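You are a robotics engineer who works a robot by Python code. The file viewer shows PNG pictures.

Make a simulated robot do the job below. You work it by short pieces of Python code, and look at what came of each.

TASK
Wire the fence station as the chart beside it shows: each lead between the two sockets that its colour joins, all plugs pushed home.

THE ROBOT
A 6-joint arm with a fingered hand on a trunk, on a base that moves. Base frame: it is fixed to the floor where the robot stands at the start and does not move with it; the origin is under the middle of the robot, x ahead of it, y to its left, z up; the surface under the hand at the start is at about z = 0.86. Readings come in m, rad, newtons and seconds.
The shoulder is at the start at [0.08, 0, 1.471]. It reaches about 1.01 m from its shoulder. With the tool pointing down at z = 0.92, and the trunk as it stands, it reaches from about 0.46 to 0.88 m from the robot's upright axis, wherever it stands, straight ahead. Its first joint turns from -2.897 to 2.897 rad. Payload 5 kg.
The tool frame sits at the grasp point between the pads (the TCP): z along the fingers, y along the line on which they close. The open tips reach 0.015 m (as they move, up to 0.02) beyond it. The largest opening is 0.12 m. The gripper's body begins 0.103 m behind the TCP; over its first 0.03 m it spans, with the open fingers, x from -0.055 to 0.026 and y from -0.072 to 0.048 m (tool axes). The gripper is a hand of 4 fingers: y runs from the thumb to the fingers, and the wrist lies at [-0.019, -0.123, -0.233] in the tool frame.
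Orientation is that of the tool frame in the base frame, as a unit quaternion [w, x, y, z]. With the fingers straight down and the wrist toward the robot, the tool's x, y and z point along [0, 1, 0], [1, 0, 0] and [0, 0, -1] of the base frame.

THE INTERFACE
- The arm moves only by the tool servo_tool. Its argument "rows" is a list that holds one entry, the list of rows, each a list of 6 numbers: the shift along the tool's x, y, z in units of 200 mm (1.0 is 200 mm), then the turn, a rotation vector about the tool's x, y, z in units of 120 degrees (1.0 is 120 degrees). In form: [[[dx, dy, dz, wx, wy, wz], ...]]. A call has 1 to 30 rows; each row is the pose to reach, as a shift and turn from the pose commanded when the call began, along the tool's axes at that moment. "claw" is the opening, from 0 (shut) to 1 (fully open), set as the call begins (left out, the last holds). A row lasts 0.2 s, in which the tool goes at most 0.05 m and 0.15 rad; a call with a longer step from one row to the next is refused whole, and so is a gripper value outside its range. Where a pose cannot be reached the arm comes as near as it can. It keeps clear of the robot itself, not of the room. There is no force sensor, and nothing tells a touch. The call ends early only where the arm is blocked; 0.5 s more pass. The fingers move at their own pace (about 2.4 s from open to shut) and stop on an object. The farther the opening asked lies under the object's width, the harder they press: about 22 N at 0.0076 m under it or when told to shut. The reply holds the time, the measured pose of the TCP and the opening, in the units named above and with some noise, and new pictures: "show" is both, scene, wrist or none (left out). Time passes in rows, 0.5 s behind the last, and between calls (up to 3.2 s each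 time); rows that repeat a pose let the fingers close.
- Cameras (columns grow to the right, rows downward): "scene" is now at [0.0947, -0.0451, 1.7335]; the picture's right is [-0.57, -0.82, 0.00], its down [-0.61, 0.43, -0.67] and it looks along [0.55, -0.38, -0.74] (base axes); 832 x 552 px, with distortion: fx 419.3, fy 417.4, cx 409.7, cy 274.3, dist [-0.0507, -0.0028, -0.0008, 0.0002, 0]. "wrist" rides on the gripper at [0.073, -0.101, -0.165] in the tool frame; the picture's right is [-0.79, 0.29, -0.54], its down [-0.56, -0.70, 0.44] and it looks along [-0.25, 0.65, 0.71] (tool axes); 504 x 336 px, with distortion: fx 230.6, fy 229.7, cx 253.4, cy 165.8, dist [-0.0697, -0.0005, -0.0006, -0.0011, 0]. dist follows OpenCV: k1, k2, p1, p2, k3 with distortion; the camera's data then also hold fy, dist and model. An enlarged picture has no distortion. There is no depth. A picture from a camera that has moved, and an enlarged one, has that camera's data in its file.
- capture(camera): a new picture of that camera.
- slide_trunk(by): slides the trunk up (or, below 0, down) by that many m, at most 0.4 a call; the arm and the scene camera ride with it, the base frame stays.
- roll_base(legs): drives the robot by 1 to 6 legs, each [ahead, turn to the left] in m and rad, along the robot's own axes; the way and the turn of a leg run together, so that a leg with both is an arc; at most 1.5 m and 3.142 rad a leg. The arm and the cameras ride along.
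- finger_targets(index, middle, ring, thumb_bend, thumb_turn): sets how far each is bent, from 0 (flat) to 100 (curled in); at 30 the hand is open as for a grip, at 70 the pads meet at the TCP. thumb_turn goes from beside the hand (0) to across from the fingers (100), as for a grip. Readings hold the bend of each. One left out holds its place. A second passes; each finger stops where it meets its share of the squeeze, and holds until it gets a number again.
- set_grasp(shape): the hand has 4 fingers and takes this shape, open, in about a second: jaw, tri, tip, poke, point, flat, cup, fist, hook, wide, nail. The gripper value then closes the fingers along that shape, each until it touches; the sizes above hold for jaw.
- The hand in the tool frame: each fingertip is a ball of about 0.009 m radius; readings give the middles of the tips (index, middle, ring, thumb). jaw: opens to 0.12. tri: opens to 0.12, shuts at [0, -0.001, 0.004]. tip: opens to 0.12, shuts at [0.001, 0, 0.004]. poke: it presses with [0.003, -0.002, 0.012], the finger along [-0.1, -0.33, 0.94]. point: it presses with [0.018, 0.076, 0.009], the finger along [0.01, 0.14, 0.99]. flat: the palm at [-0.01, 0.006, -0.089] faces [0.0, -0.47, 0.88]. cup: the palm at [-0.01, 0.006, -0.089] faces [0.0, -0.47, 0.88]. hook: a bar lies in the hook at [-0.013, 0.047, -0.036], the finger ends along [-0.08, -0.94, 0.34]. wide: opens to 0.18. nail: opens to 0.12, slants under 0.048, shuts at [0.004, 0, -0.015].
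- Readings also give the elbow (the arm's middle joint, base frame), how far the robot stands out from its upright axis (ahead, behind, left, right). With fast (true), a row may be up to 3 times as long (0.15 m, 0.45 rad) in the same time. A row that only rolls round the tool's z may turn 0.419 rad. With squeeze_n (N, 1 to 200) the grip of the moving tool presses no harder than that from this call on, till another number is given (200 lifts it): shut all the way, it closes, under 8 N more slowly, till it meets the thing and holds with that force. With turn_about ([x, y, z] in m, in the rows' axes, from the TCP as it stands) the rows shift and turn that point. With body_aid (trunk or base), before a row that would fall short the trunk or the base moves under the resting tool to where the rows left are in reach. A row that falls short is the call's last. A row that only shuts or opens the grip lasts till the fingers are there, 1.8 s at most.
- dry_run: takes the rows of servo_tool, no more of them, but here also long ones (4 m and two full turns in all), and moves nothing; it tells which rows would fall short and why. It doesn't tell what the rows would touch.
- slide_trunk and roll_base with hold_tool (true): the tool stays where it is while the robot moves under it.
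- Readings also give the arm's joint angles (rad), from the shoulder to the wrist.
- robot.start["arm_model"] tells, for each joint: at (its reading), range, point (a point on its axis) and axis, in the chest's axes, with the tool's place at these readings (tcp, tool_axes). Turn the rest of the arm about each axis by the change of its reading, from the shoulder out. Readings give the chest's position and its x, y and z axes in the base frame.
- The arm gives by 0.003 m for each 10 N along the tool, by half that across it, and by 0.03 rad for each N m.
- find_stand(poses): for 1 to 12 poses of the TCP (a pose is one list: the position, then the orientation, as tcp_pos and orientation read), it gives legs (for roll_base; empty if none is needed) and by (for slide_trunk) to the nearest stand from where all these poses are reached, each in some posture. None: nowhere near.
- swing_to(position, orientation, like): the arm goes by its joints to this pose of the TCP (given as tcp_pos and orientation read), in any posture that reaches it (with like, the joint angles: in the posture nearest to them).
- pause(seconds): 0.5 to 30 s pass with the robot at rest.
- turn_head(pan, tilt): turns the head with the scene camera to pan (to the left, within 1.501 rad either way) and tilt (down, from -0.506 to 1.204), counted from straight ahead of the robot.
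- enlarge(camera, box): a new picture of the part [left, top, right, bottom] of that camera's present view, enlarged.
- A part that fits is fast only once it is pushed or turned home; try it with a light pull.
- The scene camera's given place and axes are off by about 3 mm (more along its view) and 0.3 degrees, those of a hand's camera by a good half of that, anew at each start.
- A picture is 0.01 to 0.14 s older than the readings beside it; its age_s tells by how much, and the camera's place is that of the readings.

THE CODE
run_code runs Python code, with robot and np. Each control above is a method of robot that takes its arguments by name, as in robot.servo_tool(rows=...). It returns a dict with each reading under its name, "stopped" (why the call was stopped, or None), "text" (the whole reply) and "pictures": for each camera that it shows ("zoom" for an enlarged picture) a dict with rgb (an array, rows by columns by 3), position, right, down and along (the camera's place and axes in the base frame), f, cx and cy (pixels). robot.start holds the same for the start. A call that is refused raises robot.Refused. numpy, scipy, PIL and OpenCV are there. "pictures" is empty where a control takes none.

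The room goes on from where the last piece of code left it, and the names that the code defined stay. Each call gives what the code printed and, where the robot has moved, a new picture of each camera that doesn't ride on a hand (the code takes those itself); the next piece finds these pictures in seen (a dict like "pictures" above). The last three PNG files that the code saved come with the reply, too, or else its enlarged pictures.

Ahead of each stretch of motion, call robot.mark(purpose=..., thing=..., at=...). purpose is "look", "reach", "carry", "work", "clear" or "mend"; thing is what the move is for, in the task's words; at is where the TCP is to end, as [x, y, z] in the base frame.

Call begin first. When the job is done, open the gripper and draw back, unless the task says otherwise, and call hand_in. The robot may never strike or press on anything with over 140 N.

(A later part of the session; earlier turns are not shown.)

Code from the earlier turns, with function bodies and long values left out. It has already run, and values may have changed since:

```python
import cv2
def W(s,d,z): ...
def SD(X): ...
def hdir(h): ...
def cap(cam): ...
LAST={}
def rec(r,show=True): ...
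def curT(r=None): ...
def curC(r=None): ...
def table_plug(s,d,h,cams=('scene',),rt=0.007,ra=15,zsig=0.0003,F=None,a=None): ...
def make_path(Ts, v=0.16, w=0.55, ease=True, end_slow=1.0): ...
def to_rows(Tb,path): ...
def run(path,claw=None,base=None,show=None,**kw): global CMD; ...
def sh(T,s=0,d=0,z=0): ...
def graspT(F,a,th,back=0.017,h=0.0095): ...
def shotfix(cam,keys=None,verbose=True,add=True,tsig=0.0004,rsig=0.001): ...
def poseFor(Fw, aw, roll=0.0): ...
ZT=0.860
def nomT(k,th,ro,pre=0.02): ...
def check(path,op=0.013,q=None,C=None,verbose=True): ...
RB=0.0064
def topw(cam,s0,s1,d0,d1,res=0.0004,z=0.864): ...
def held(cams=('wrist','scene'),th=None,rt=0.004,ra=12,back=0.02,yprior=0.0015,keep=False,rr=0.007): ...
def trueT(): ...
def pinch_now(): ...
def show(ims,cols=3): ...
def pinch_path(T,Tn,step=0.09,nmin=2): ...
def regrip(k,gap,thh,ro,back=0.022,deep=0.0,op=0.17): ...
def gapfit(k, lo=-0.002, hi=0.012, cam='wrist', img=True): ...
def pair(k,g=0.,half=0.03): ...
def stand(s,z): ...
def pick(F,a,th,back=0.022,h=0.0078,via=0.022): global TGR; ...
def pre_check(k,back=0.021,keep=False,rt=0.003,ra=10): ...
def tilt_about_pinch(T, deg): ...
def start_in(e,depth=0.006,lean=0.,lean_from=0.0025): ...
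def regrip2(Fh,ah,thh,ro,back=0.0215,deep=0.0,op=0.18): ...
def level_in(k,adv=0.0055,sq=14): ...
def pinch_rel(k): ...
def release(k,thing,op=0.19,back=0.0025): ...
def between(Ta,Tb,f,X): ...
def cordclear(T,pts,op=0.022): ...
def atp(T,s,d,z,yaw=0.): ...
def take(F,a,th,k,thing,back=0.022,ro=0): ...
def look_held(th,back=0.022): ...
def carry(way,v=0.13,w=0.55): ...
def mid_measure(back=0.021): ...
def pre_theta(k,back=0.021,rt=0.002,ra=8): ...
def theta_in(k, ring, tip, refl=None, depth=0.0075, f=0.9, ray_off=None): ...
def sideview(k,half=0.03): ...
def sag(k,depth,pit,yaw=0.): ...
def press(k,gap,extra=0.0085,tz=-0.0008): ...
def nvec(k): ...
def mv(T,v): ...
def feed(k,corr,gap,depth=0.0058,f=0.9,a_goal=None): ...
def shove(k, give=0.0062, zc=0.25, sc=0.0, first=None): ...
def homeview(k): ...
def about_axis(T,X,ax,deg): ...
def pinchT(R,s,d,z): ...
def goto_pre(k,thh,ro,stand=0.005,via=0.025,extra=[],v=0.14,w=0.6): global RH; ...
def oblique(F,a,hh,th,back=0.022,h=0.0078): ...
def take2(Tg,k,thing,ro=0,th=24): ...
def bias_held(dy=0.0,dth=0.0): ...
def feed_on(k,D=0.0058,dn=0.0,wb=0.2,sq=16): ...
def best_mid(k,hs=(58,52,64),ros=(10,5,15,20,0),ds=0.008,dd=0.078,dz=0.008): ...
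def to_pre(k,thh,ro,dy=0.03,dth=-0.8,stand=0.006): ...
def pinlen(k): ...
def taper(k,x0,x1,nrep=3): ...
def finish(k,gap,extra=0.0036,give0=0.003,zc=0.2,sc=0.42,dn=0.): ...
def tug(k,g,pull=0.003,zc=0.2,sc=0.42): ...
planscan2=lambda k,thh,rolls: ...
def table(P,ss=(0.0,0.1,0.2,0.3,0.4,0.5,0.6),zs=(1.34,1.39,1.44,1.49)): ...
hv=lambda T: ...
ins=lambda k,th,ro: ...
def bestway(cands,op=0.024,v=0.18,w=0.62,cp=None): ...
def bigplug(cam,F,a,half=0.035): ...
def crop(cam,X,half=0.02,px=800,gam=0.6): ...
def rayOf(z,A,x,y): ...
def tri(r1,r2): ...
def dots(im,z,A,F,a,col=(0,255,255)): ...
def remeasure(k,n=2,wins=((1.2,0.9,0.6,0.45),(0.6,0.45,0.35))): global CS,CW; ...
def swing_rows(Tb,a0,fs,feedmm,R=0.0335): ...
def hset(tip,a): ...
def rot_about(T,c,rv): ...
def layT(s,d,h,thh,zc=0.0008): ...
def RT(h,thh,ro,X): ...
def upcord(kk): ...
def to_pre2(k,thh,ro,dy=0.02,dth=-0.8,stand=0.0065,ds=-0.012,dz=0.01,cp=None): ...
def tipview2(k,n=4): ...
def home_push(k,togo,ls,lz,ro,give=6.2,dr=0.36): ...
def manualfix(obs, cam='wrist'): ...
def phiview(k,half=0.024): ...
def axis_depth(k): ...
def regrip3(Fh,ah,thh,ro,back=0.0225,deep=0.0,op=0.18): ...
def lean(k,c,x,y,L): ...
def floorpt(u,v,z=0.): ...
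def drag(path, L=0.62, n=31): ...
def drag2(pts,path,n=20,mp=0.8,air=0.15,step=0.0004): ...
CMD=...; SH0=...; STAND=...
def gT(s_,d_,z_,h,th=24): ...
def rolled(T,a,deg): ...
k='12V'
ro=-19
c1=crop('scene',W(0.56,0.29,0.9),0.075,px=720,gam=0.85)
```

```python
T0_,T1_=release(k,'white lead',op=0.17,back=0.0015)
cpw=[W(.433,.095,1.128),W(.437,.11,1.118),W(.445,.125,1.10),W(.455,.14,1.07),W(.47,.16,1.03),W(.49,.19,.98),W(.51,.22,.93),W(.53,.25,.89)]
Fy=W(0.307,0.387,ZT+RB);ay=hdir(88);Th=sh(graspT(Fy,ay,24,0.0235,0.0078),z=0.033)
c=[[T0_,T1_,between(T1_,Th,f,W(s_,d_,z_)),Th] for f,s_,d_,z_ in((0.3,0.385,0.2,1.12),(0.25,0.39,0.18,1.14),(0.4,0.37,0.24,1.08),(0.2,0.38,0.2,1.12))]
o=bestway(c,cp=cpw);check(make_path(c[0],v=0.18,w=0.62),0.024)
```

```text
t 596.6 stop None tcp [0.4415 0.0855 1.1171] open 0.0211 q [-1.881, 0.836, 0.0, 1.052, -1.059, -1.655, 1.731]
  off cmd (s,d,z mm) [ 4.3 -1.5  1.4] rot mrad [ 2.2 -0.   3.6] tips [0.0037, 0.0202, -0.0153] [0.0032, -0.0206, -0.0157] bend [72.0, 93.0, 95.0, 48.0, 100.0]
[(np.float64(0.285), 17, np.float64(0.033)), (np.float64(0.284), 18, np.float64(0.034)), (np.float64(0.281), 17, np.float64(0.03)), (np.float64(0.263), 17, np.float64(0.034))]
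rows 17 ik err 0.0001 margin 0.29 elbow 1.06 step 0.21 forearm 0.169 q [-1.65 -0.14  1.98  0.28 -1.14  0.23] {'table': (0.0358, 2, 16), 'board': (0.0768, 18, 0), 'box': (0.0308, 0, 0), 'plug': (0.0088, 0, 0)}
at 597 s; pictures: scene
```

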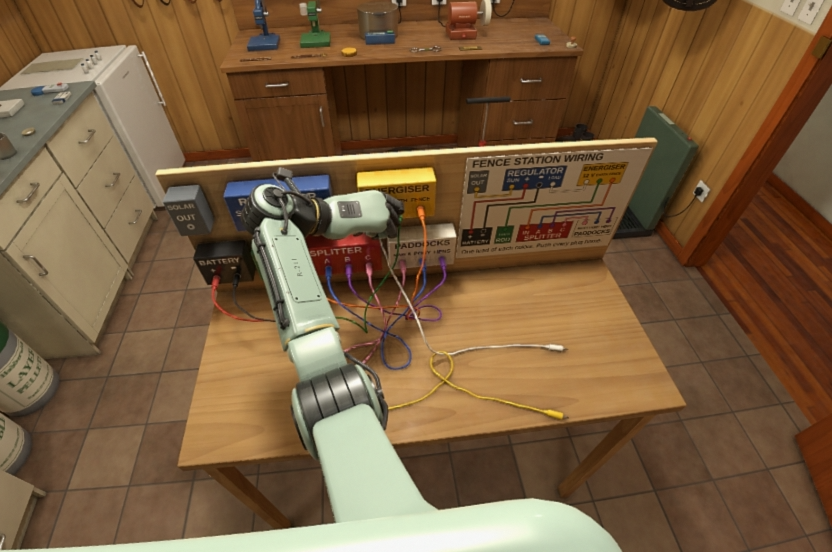

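```python
Th=sh(graspT(W(0.322,0.383,ZT+RB),hdir(90),24,0.0235,0.0078),z=0.045)
path=make_path([T0_,T1_,between(T1_,Th,0.3,W(0.385,0.2,1.12)),Th],v=0.18,w=0.62);ok,q=check(path,0.024)
if ok:
    robot.mark(purpose='reach',thing='yellow lead',at=Th[:3,3].tolist());run(path,base=T0_,claw=0.195)
    shotfix('scene',add=False);shotfix('wrist',add=False,tsig=0.001)
    show([topw('wrist',0.25,0.45,0.30,0.46,res=0.00025)],1)
```

```text
rows 17 ik err 0.0001 margin 0.29 elbow 1.06 step 0.21 forearm 0.178 q [-1.59 -0.12  2.    0.34 -1.2   0.15] {'table': (0.0478, 2, 16), 'board': (0.0768, 18, 0), 'box': (0.0309, 0, 0), 'plug': (0.0088, 0, 0)}
t 600.5 stop None tcp [0.3467 0.3861 0.8953] open 0.0226 q [-1.585, -0.124, 0.0, 2.0, 0.34, -1.206, 0.145]
  off cmd (s,d,z mm) [ 4.7  2.1 -1.1] rot mrad [ 0.9 -4.7  0.4] tips [0.0041, 0.0206, -0.0149] [0.0024, -0.0221, -0.0162] bend [72.0, 93.0, 95.0, 48.0, 100.0]
 fix scene ['OUT', 'SUN', 'LOAD'] [-0.07 -0.03 -0.05  0.14  0.03 -0.19] rms 0.05
 fix wrist [] [0. 0. 0. 0. 0. 0.] rms 0.00
at 600 s; pictures: scene, v189.png
```

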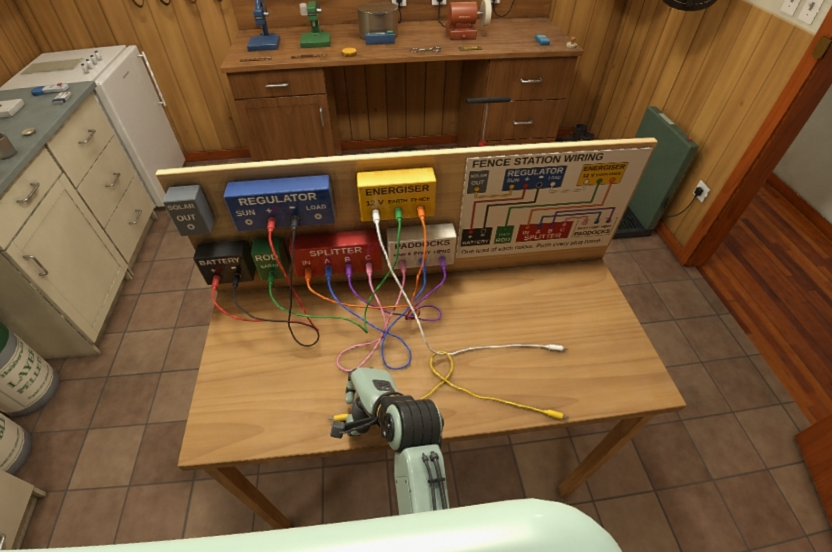

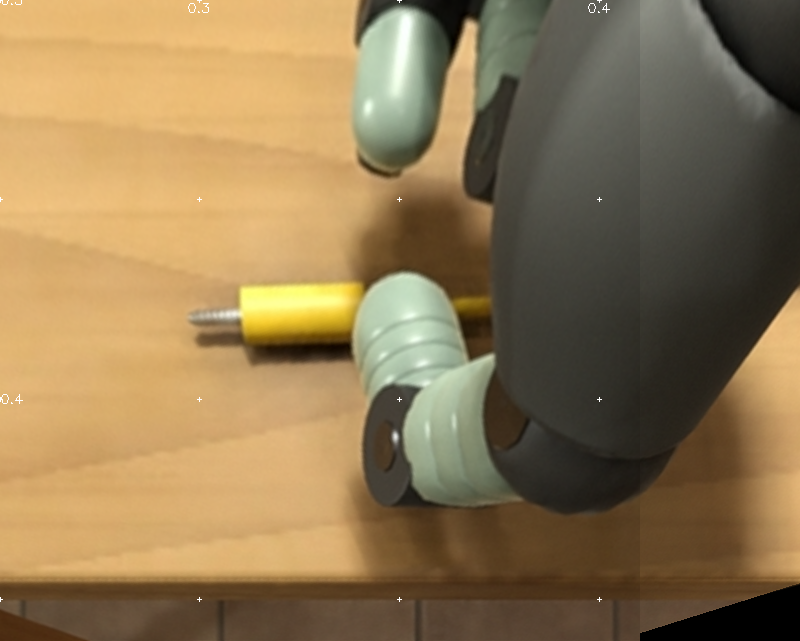

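```python
F2,a2,ims=table_plug(0.3255,0.380,92,cams=('wrist',),rt=0.005,ra=8)
k='SUN';ro=-19
ok=take2(rolled(graspT(F2,a2,24,0.0235,0.0076),a2,-2.0),k,'yellow lead',ro=ro)
if ok: F,a,ims2=held(('wrist',),th=24,back=0.0235);show(ims+ims2,2)
```

```text
plug mid [0.3265 0.38   0.8667] head 92.1 pitch 0.3 score 20.4 ['27:0.09 12:0.07 1:-0.15 6:-0.03 2:-0.04 3:0.20']
rows 6 ik err 0.0000 margin 0.57 elbow 1.86 step 0.05 forearm 0.130 q [-1.61 -0.13  1.86  0.38 -1.04  0.06] {'table': (0.0029, 11, 5), 'board': (0.3106, 3, 5), 'box': (0.2687, 3, 3), 'plug': (0.2319, 3, 0)}
t 602.1 stop None tcp [0.3322 0.3782 0.8548] open 0.0231 q [-1.602, -0.127, 0.0, 1.868, 0.391, -1.047, 0.059]
  off cmd (s,d,z mm) [ 0.8 -2.1  3.6] rot mrad [-2.   4.  -3.4] tips [0.0041, 0.0206, -0.0149] [0.0033, -0.0214, -0.0164] bend [72.0, 93.0, 95.0, 48.0, 100.0]
 pinch height 10.6
t 604.0 stop None tcp [0.3321 0.3781 0.8551] open 0.0068 q [-1.606, -0.129, 0.0, 1.866, 0.389, -1.042, 0.063]
  tips [0.0051, 0.0105, -0.0158] [0.0031, -0.0161, -0.0171] bend [75.0, 99.0, 100.0, 48.0, 100.0]
 tips apart 26.7
t 605.0 stop None tcp [0.3328 0.3794 0.8768] open 0.0055 q [-1.606, -0.126, 0.0, 1.929, 0.374, -1.105, 0.093]
  off cmd (s,d,z mm) [ 1.4 -0.9  1.6] rot mrad [-2.6  3.9 -0.6] tips [0.004, 0.0087, -0.0141] [0.0029, -0.0148, -0.0172] bend [75.0, 100.0, 100.0, 48.0, 100.0]
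 held tip [36.  -2.6  1.8] a [ 0.924 -0.104  0.369] theta 21.8 front 23.2 off axis [-1.4  1.2  3.9] a.y -0.012 tips 23.7 ['20:-0.03 12:0.02 5:-0.07 6:0.00 2:0.03 3:0.04']
at 605 s; pictures: scene, v190.png
```

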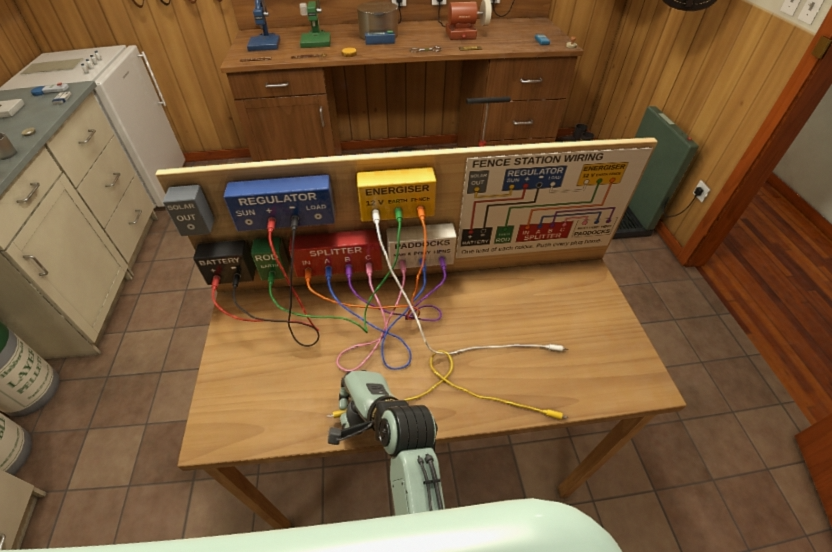

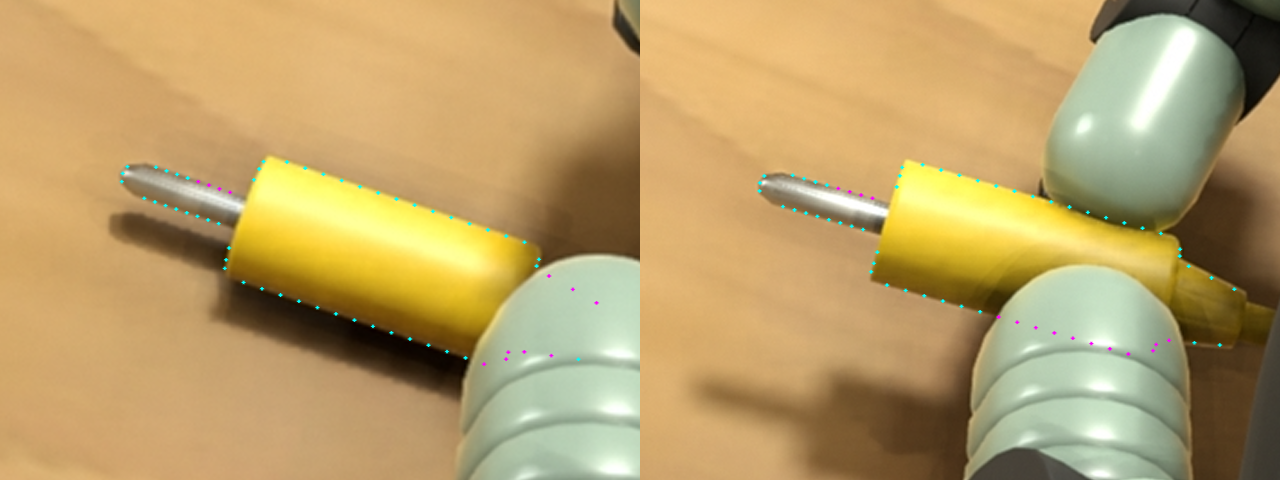

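```python
way=[poseFor(W(0.24,0.41,0.915),hdir(98),0),poseFor(W(0.12,0.45,0.93),hdir(100),0)]
robot.mark(purpose='carry',thing='yellow lead',at=nomT(k,24,ro)[:3,3].tolist())
carry(way,v=0.12);print(pinch_now()[2])
shotfix('scene',add=False,verbose=False)
show([topw('scene',0.0,0.9,0.0,0.48,res=0.0006)],1)
```

```text
rows 12 ik err 0.0001 margin 0.51 elbow 1.94 step 0.08 forearm 0.157 q [-2.23 -0.07  2.02 -0.09 -1.22  0.72] {'table': (0.0306, 11, 0), 'board': (0.3168, 3, 0), 'box': (0.2716, 3, 0), 'plug': (0.2353, 3, 0)}
t 607.5 stop None tcp [0.1603 0.4409 0.9173] open 0.0037 q [-2.175, -0.08, 0.0, 2.037, -0.063, -1.225, 0.67]
  off cmd (s,d,z mm) [19.9 -6.4 -1. ] rot mrad [-1.8 -3.5  6.1] tips [0.004, 0.0087, -0.0141] [0.0029, -0.0148, -0.0172] bend [74.0, 100.0, 100.0, 48.0, 100.0]
0.023729096063693618
at 608 s; pictures: scene, v191.png
```

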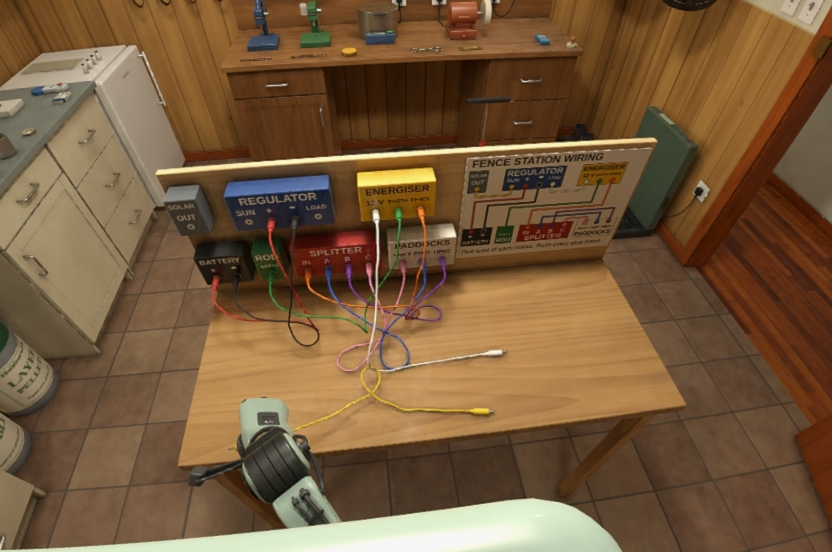

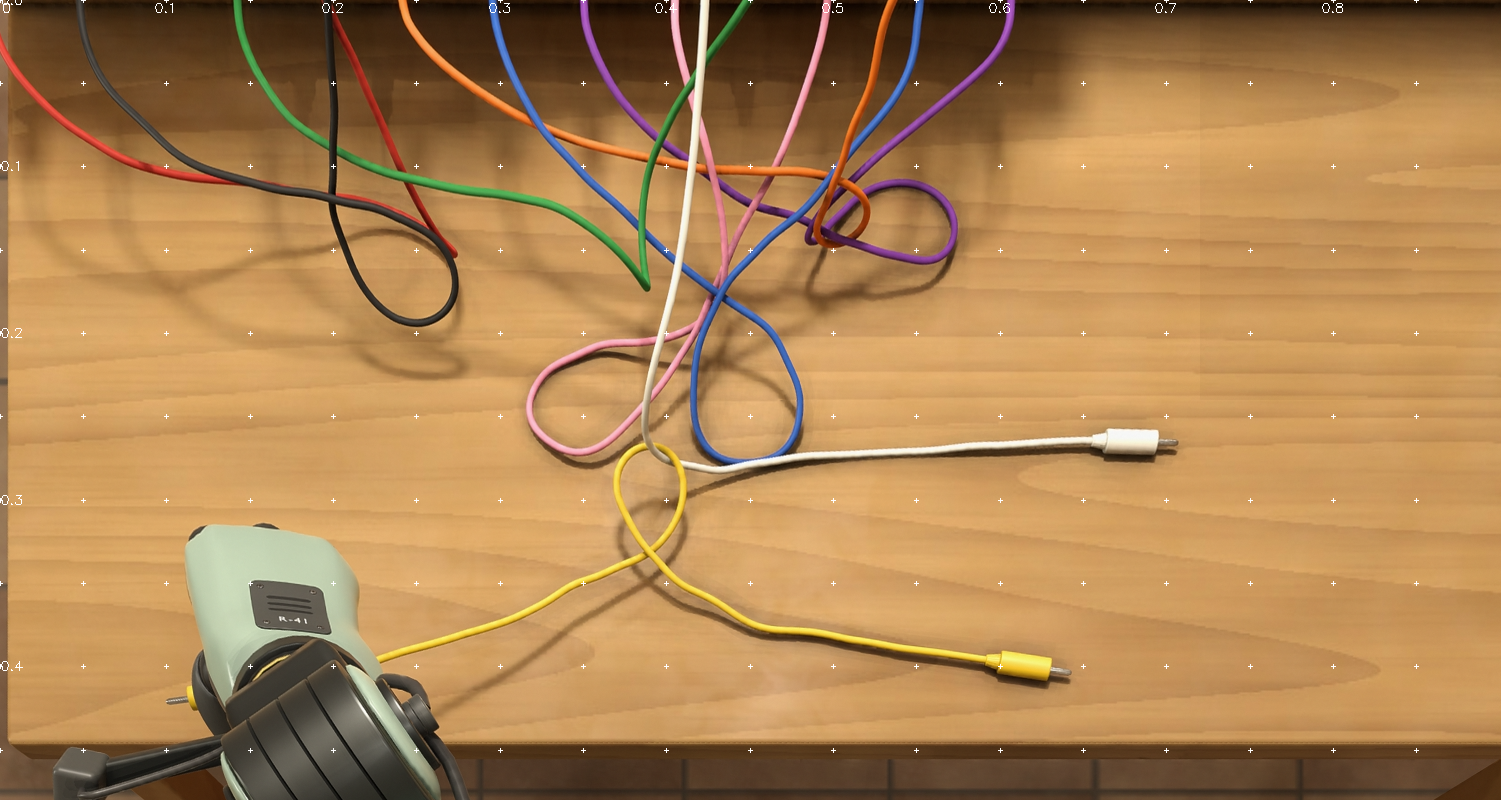

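```python
print(LAST['text'][:1500])
```

```text
time: 607.5
tcp_pos: [0.4541, -0.11, 0.9173]
orientation: [-0.122, 0.746, 0.639, 0.142]
opening: 0.0037
shape: nail
bend: [74.0, 100.0, 100.0, 48.0, 100.0]
fingertips: [[0.004, 0.0087, -0.0141], [-0.0107, -0.003, -0.0689], [-0.0329, -0.0048, -0.0766], [0.0029, -0.0148, -0.0172]]
joint angles: [-2.175, -0.08, 0.0, 2.037, -0.063, -1.225, 0.67]
elbow: [0.011, -0.3187, 1.0379]
out of reach, approached as far as the arm can: row 10 (row 10: the arm would meet the robot's body; short by 0.004 m and 0.0 rad)
joints allow a turn about the tool's z of: [0.0, -2.443]
trunk travel left (down, up): [-0.725, 0.115]
robot x, y, heading: [0.0251, -0.2404, -1.783]
stands out: [0.296, 0.296, 0.456, 0.338]
chest position: [0.0235, -0.2421, 1.4457]
chest axes: [[-0.2144, -0.9767, 0.0], [0.9767, -0.2144, -0.0002], [0.0002, 0.0, 1.0]]
head pan, tilt: [1.452, 0.838]
at 608 s; pictures: none, as the robot has not moved
```

```python
def rollto(ds,**kw):
    global STAND,CMD,SH0
    r=robot.roll_base(legs=[[ds,0]],**kw);rec(r);STAND+=1;CMD=curT();SH0=SD(curC()[:3,:3]@[0.08,0,0]+curC()[:3,3]);print(SH0,r['stopped']);return r
rollto(-0.16);shotfix('scene',add=False);print(pinch_now()[2])
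show([topw('scene',-0.1,0.8,0.0,0.48,res=0.0006)],1)
```

```text
t 609.2 stop None tcp [-0.0032  0.4403  0.916 ] open 0.0038 q [-2.175, -0.08, 0.0, 2.035, -0.061, -1.225, 0.668]
[0.2974 0.8318 1.4444] None
 fix scene ['OUT', 'SUN', 'LOAD'] [-0.18  0.71 -0.66  0.37  0.15 -2.96] rms 0.38
0.023729096063693618
at 610 s; pictures: scene, v192.png
```

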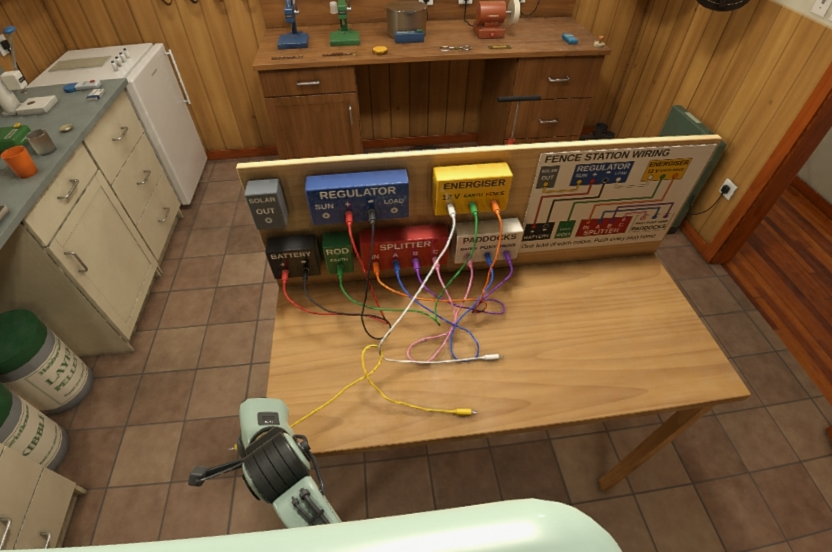

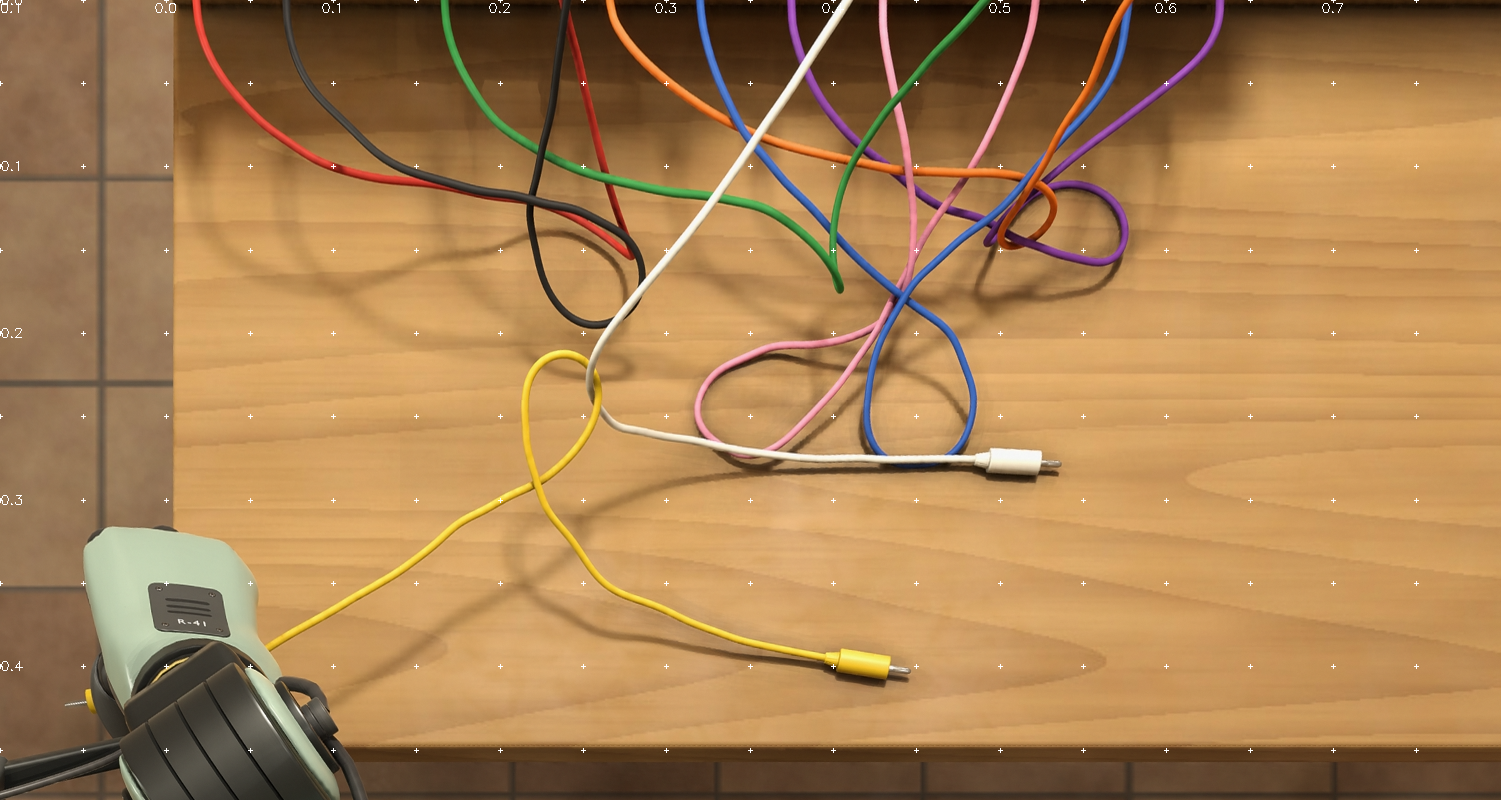

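```python
rollto(-0.12);shotfix('scene',add=False);print(pinch_now()[2])
F,a,ims2=held(('wrist',),th=22,back=0.023)
show([topw('scene',-0.2,0.7,0.0,0.48,res=0.0006)],1)
```

```text
t 611.4 stop None tcp [-0.1182  0.4406  0.9179] open 0.0038 q [-2.173, -0.08, 0.0, 2.037, -0.059, -1.225, 0.667]
[0.1844 0.8339 1.4435] None
 fix scene ['OUT', 'SUN', 'LOAD'] [ 0.46  0.16  0.21  0.03 -0.22  3.13] rms 0.21
0.023729096063693618
 held tip [35.1 -1.3  4.6] a [ 0.928 -0.098  0.359] theta 21.2 front 23.2 off axis [-2.5  2.3  7.1] a.y -0.007 tips 23.7 ['17:-0.07 14:0.07 5:0.03 6:-0.01 2:0.09 0:0.00']
at 612 s; pictures: scene, v193.png
```

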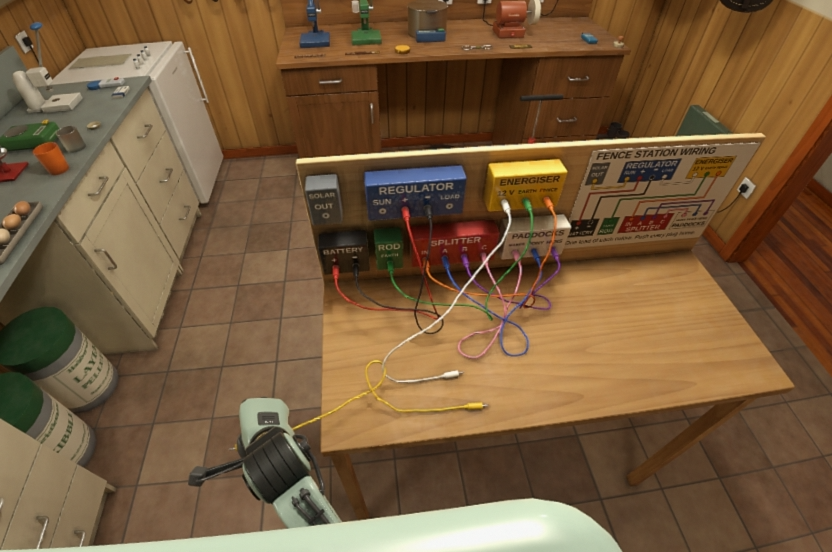

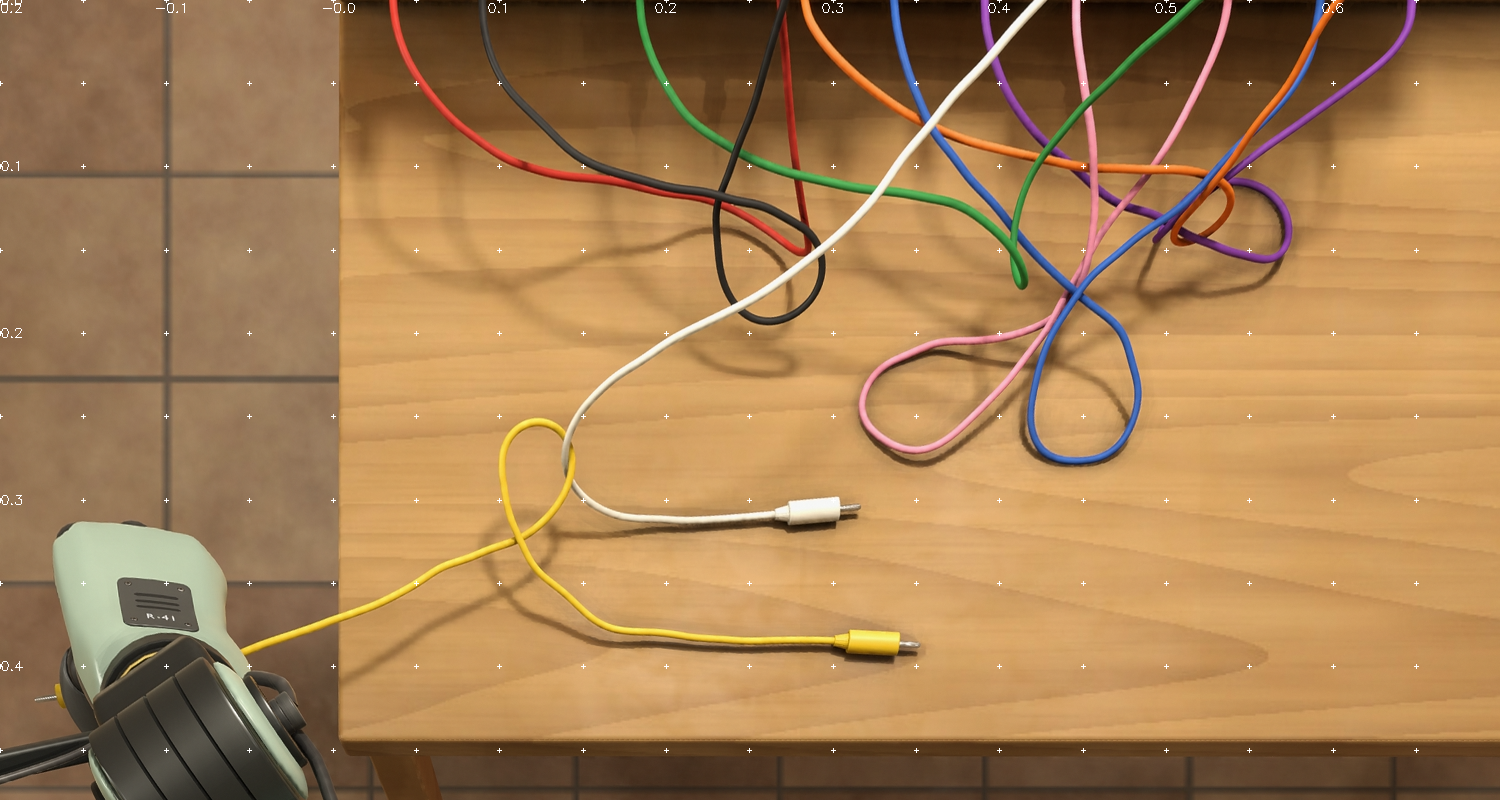

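```python
F,a,ims2=held(('wrist',),th=22,back=0.023)
SCAM=cap('scene')['position'];cpr=upcord('R+')+upcord('R-')
for ds in(-0.012,-0.025,-0.035):
    Tm=best_mid(k,hs=(46,52,58,64),ds=ds,dd=0.08,dz=0.012)
    if Tm is not None: print(ds,cordclear(Tm,cpr,0.008))
    if Tm is not None and cordclear(Tm,cpr,0.008)>0.005: break
way=[poseFor(W(-0.06,0.36,1.07),hdir(90),0),poseFor(W(0.06,0.23,1.15),hdir(72),5),Tm]
path=make_path([trueT()]+way,v=0.13,w=0.55);check(path,0.008);print([float(round(cordclear(T,cpr,0.008),3)) for T in path])
print(robot.dry_run(rows=[to_rows(trueT(),path[:30])])['text'][:300])
show(ims2,1)
```

```text
held tip [35.  -1.3  4.7] a [ 0.927 -0.099  0.361] theta 21.3 front 23.1 off axis [-2.5  2.4  7.1] a.y -0.008 tips 23.7 ['17:-0.04 15:0.06 3:-0.07 6:-0.00 2:0.11 0:0.00']
 mid [64.    10.     0.003 29.667  0.251]
-0.012 0.025594358259419955
rows 23 ik err 0.0000 margin 0.13 elbow 1.62 step 0.08 forearm 0.221 q [-1.52  0.71  1.62  0.02 -1.76  0.66] {'table': (0.1049, 7, 0), 'board': (0.0819, 3, 22), 'box': (0.0359, 3, 22), 'plug': (0.025, 3, 22)}
[0.364, 0.356, 0.343, 0.329, 0.315, 0.302, 0.287, 0.271, 0.255, 0.239, 0.223, 0.207, 0.192, 0.177, 0.16, 0.139, 0.116, 0.093, 0.072, 0.052, 0.037, 0.029, 0.026]
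every row is in reach
fingertips at the last pose, as now bent (base frame): [[0.754, -0.197, 1.148], [0.727, -0.217, 1.194], [0.708, -0.232, 1.195], [0.734, -0.182, 1.154]]
at 612 s; pictures: scene, v194.png
```

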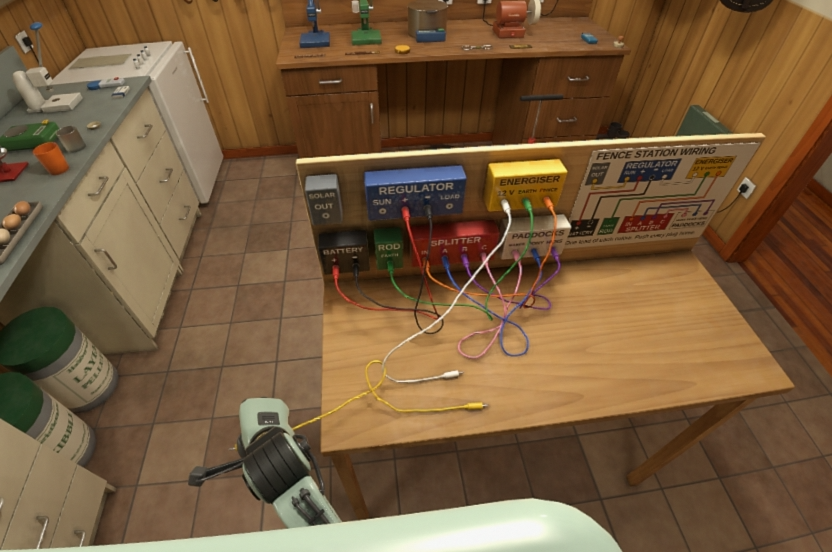

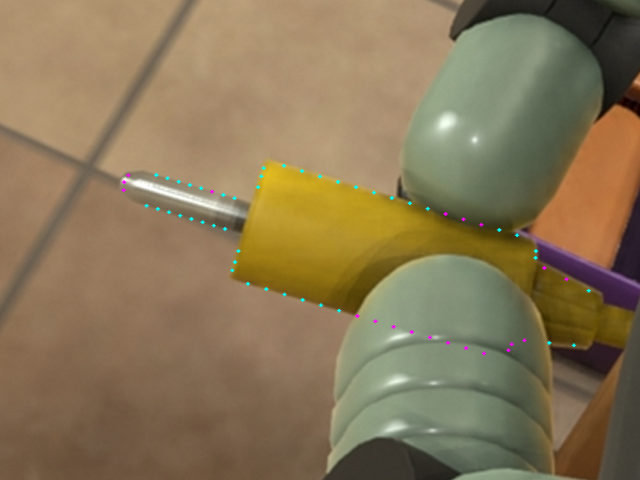

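```python
robot.mark(purpose='carry',thing='yellow lead',at=nomT(k,24,ro)[:3,3].tolist())
carry(way,v=0.14);print(pinch_now()[2])
F,a=mid_measure(0.023)
show([topw('scene',-0.1,0.7,0.0,0.48,res=0.0006)],1)
```

```text
rows 22 ik err 0.0000 margin 0.13 elbow 1.62 step 0.08 forearm 0.221 q [-1.52  0.71  1.62  0.02 -1.76  0.66] {'table': (0.105, 7, 0), 'board': (0.0819, 3, 21), 'box': (0.0359, 3, 21), 'plug': (0.025, 3, 21)}
t 617.1 stop None tcp [0.1738 0.1394 1.134 ] open 0.0037 q [-1.515, 0.71, 0.0, 1.609, 0.023, -1.747, 0.654]
  off cmd (s,d,z mm) [ 0.9 -2.8 -0.5] rot mrad [-0.8 -1.2 -2.3] tips [0.004, 0.0087, -0.0141] [0.0039, -0.0152, -0.0174] bend [75.0, 100.0, 100.0, 48.0, 100.0]
0.024126955879264996
 held tip [37.7 -2.  -1.1] a [ 0.949 -0.046  0.311] theta 18.1 front 23.1 off axis [-1.1 -0.   3.2] a.y 0.001 tips 24.1 ['13:-0.01 16:0.03 3:0.02 6:0.00 0:0.00 3:-0.02']
 held tip [37.  -0.3  1.6] a [ 0.947 -0.034  0.319] theta 18.6 front 23.2 off axis [-1.8  1.2  5.6] ['18:0.05 16:0.06 4:-0.08 6:-0.03 2:0.02 3:0.09', '3:0.16 16:0.17 5:-0.05 6:0.07 0:0.00 3:0.13']
at 617 s; pictures: scene, v195.png, v196.png
```

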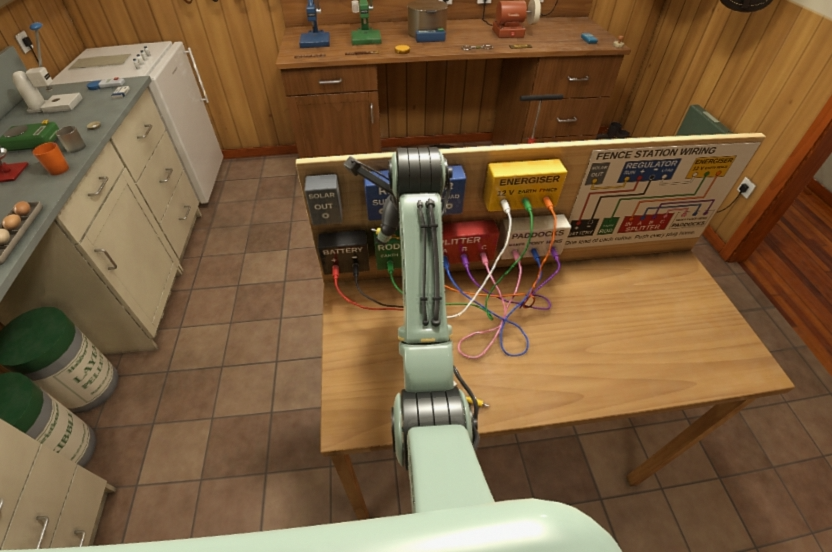

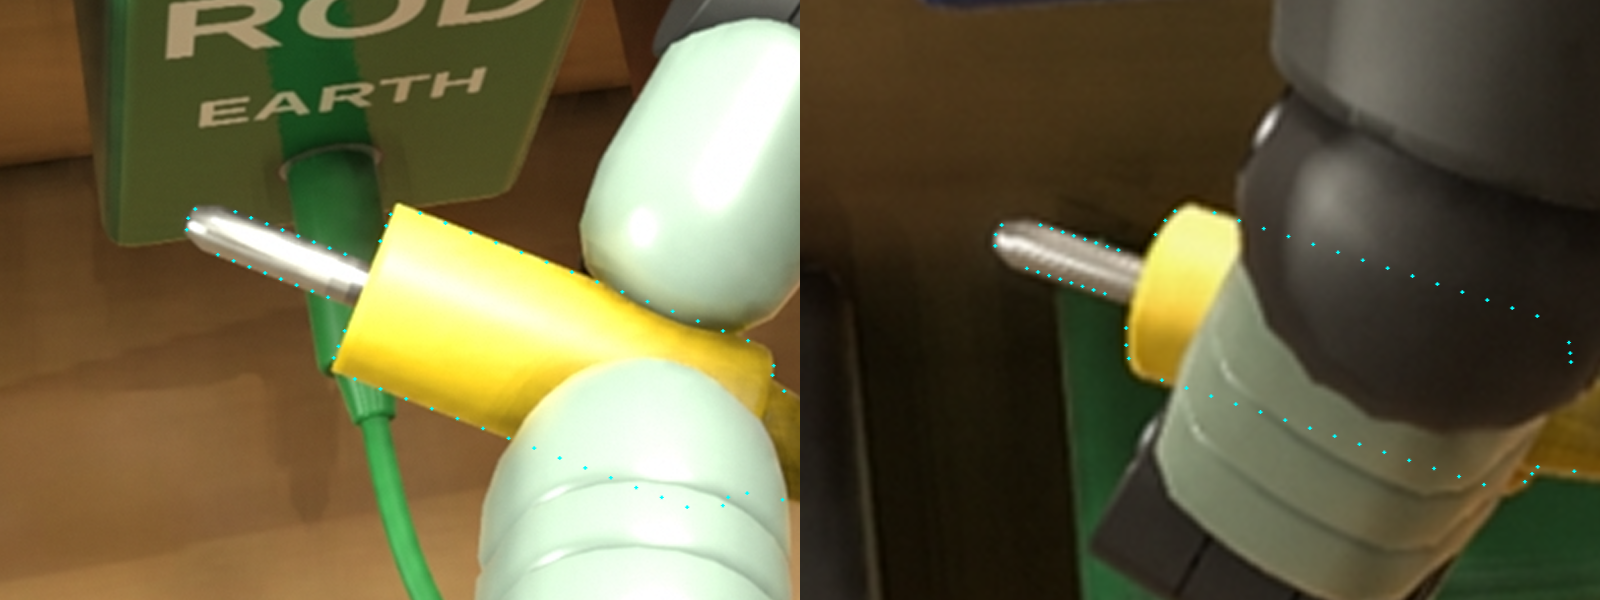

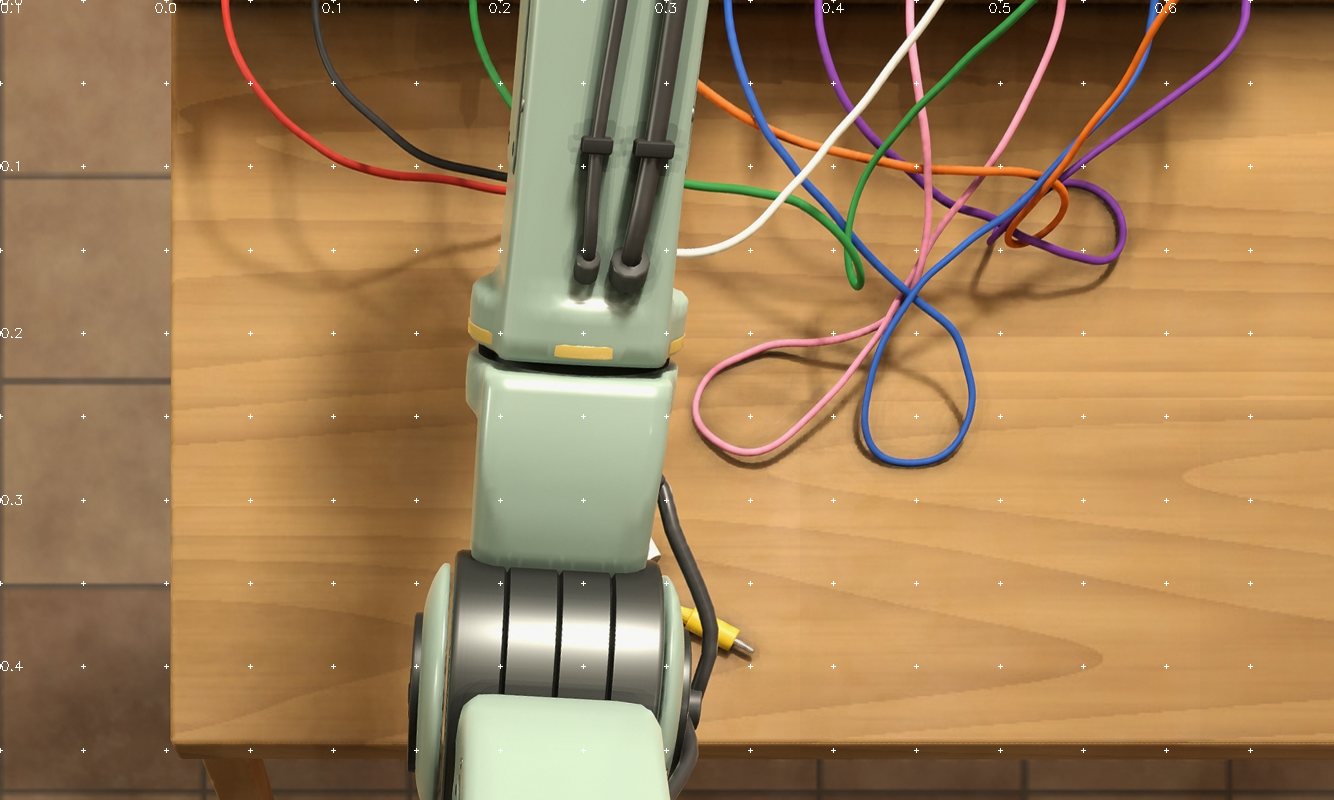

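```python
to_pre2(k,21,ro,dy=0.008,dth=-0.8,ds=-0.012,dz=0.01,cp=upcord('R+'))
e=pre_theta(k,0.023)
```

```text
cords [0.026, 0.027, 0.028, 0.029, 0.03, 0.03, 0.03, 0.03, 0.03, 0.029, 0.027, 0.025, 0.02, 0.019]
rows 14 ik err 0.0000 margin 0.26 elbow 1.00 step 0.13 forearm 0.229 q [-1.87  0.87  1.   -1.05 -1.7   1.71] {'table': (0.2576, 11, 11), 'board': (0.0646, 18, 13), 'box': (0.0348, 0, 13), 'plug': (0.0157, 2, 13)}
t 620.4 stop None tcp [0.1744 0.0907 1.1186] open 0.0039 q [-1.864, 0.874, 0.0, 0.998, -1.054, -1.702, 1.709]
  off cmd (s,d,z mm) [ 3.3 -0.9  0.1] rot mrad [ 0.3 -1.7  1.4] tips [0.004, 0.0087, -0.0141] [0.0027, -0.0136, -0.017] bend [75.0, 100.0, 100.0, 48.0, 100.0]
 fix wrist [] [0. 0. 0. 0. 0. 0.] rms 0.00
 held tip [36.6 -1.   2.1] a [ 0.942 -0.046  0.332] theta 19.4 front 23.7 off axis [-1.9  0.2  5.3] a.y 0.052 tips 22.5 ['14:0.02 15:0.03 4:0.10 6:-0.09 1:-0.14 3:0.21']
 tip - socket (s,d,z) mm [-1.04  3.96 -2.61] axis: right -1.5 up 1.1 deg
 tipview: 25 px/mm; graze 7.6 deg; n [0.65 0.76] ray [ 0.75 -0.64]
at 620 s; pictures: scene, v197.png
```

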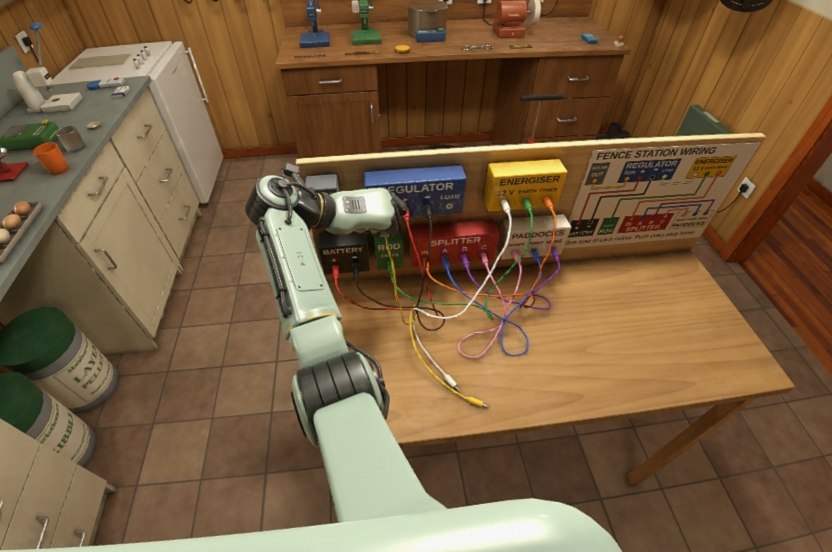

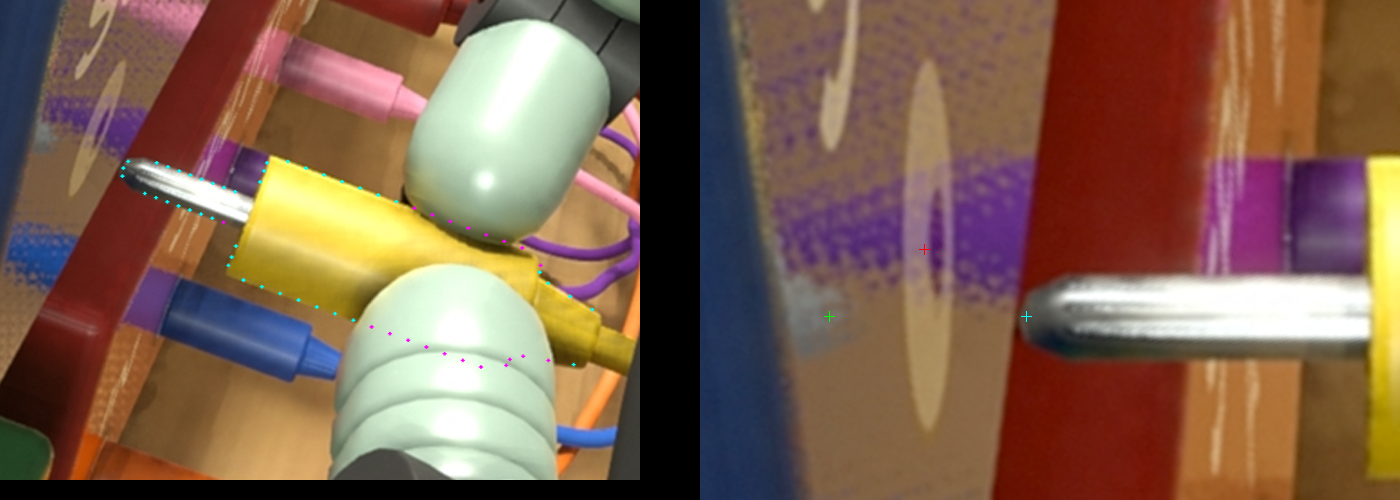

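```python
theta_in(k,(229,246),(324,317),ray_off=0.0010,depth=0.0030,f=0.5)
print(pinch_now()[2],np.round(pinch_rel(k)*1e3,1));show([sideview(k)],1)
```

```text
lateral -2.84 along ray 1.00 gap 3.67
rows 5 ik err 0.0001 margin 0.29 elbow 0.94 step 0.02 forearm 0.291 q [-1.86  0.91  0.94 -1.05 -1.7   1.73] {'table': (0.2595, 11, 0), 'board': (0.056, 18, 4), 'box': (0.0282, 0, 4), 'plug': (0.0154, 2, 4)}
t 621.6 stop None tcp [0.175  0.0836 1.1212] open 0.0038 q [-1.861, 0.908, 0.0, 0.942, -1.049, -1.7, 1.724]
  off cmd (s,d,z mm) [ 3.4 -1.5 -0.5] rot mrad [ 4.6  2.7 -2.7] tips [0.004, 0.0087, -0.0141] [0.0027, -0.0136, -0.017] bend [75.0, 100.0, 100.0, 48.0, 100.0]
0.022525319087640026 [-1.7 35.9  7.1]
at 622 s; pictures: scene, v198.png
```

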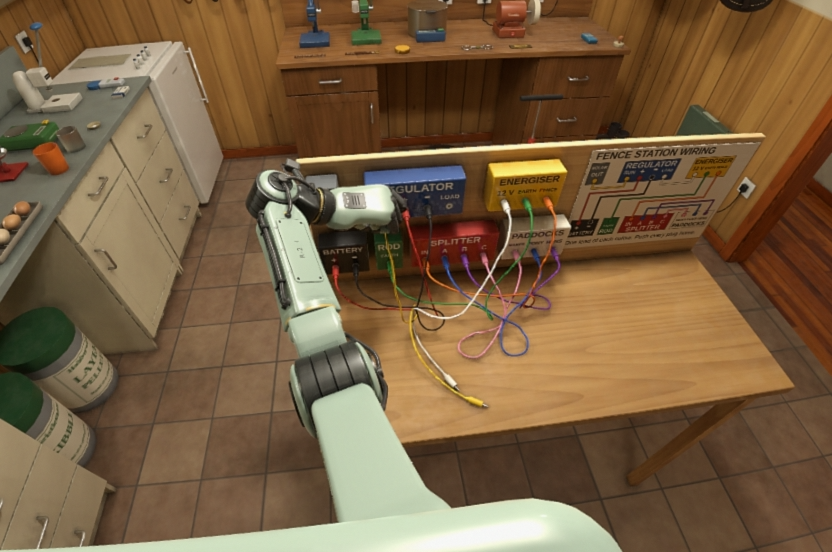

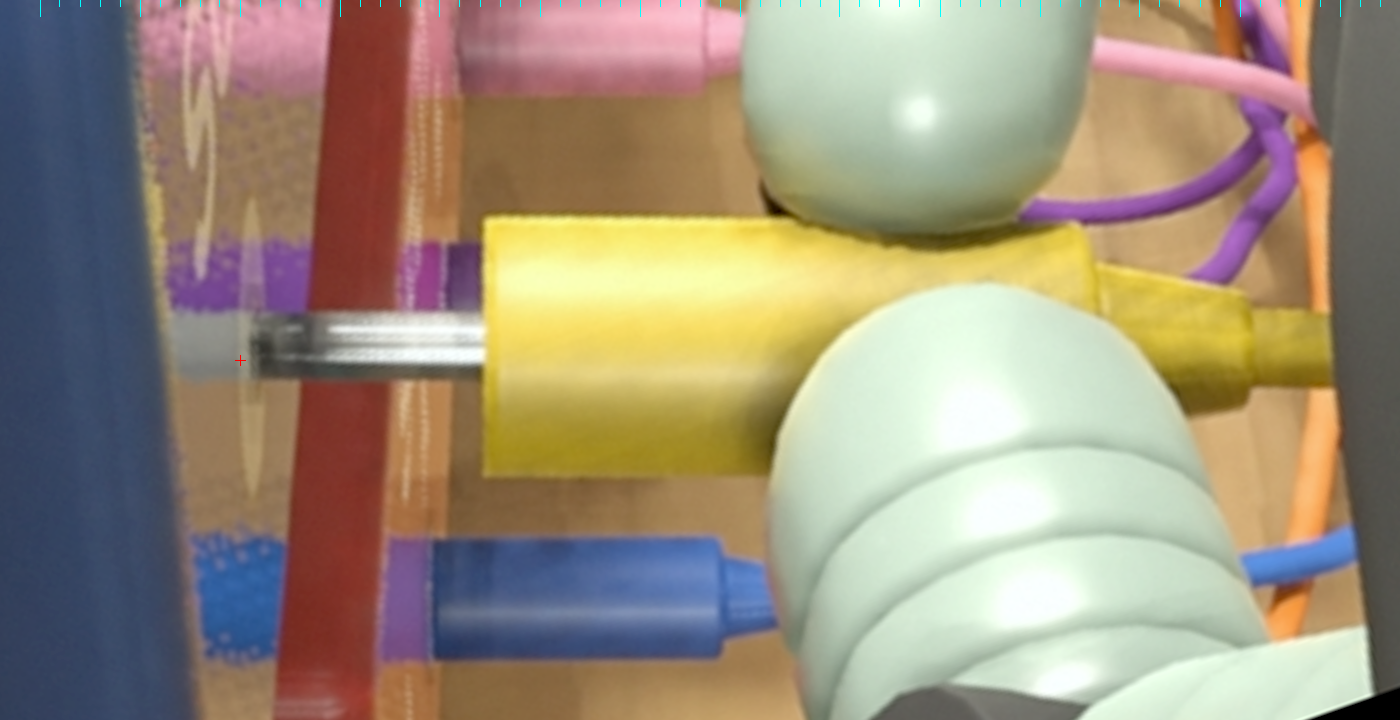

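```python
feed_on(k,0.0068,0.0,wb=0,sq=12)
print(pinch_now()[2],np.round(pinch_rel(k)*1e3,1));show([sideview(k)],1)
```

```text
t 623.1 stop None tcp [0.1744 0.0776 1.121 ] open 0.0033 q [-1.857, 0.93, 0.0, 0.897, -1.047, -1.684, 1.744]
  off cmd (s,d,z mm) [ 2.8 -0.7 -0.7] rot mrad [ 3.   3.3 -5. ] tips [0.0053, 0.0096, -0.0138] [0.0033, -0.0142, -0.0165] bend [75.0, 100.0, 100.0, 48.0, 100.0]
0.024036014644695156 [-1.3 30.1  6.8]
at 623 s; pictures: scene, v199.png
```

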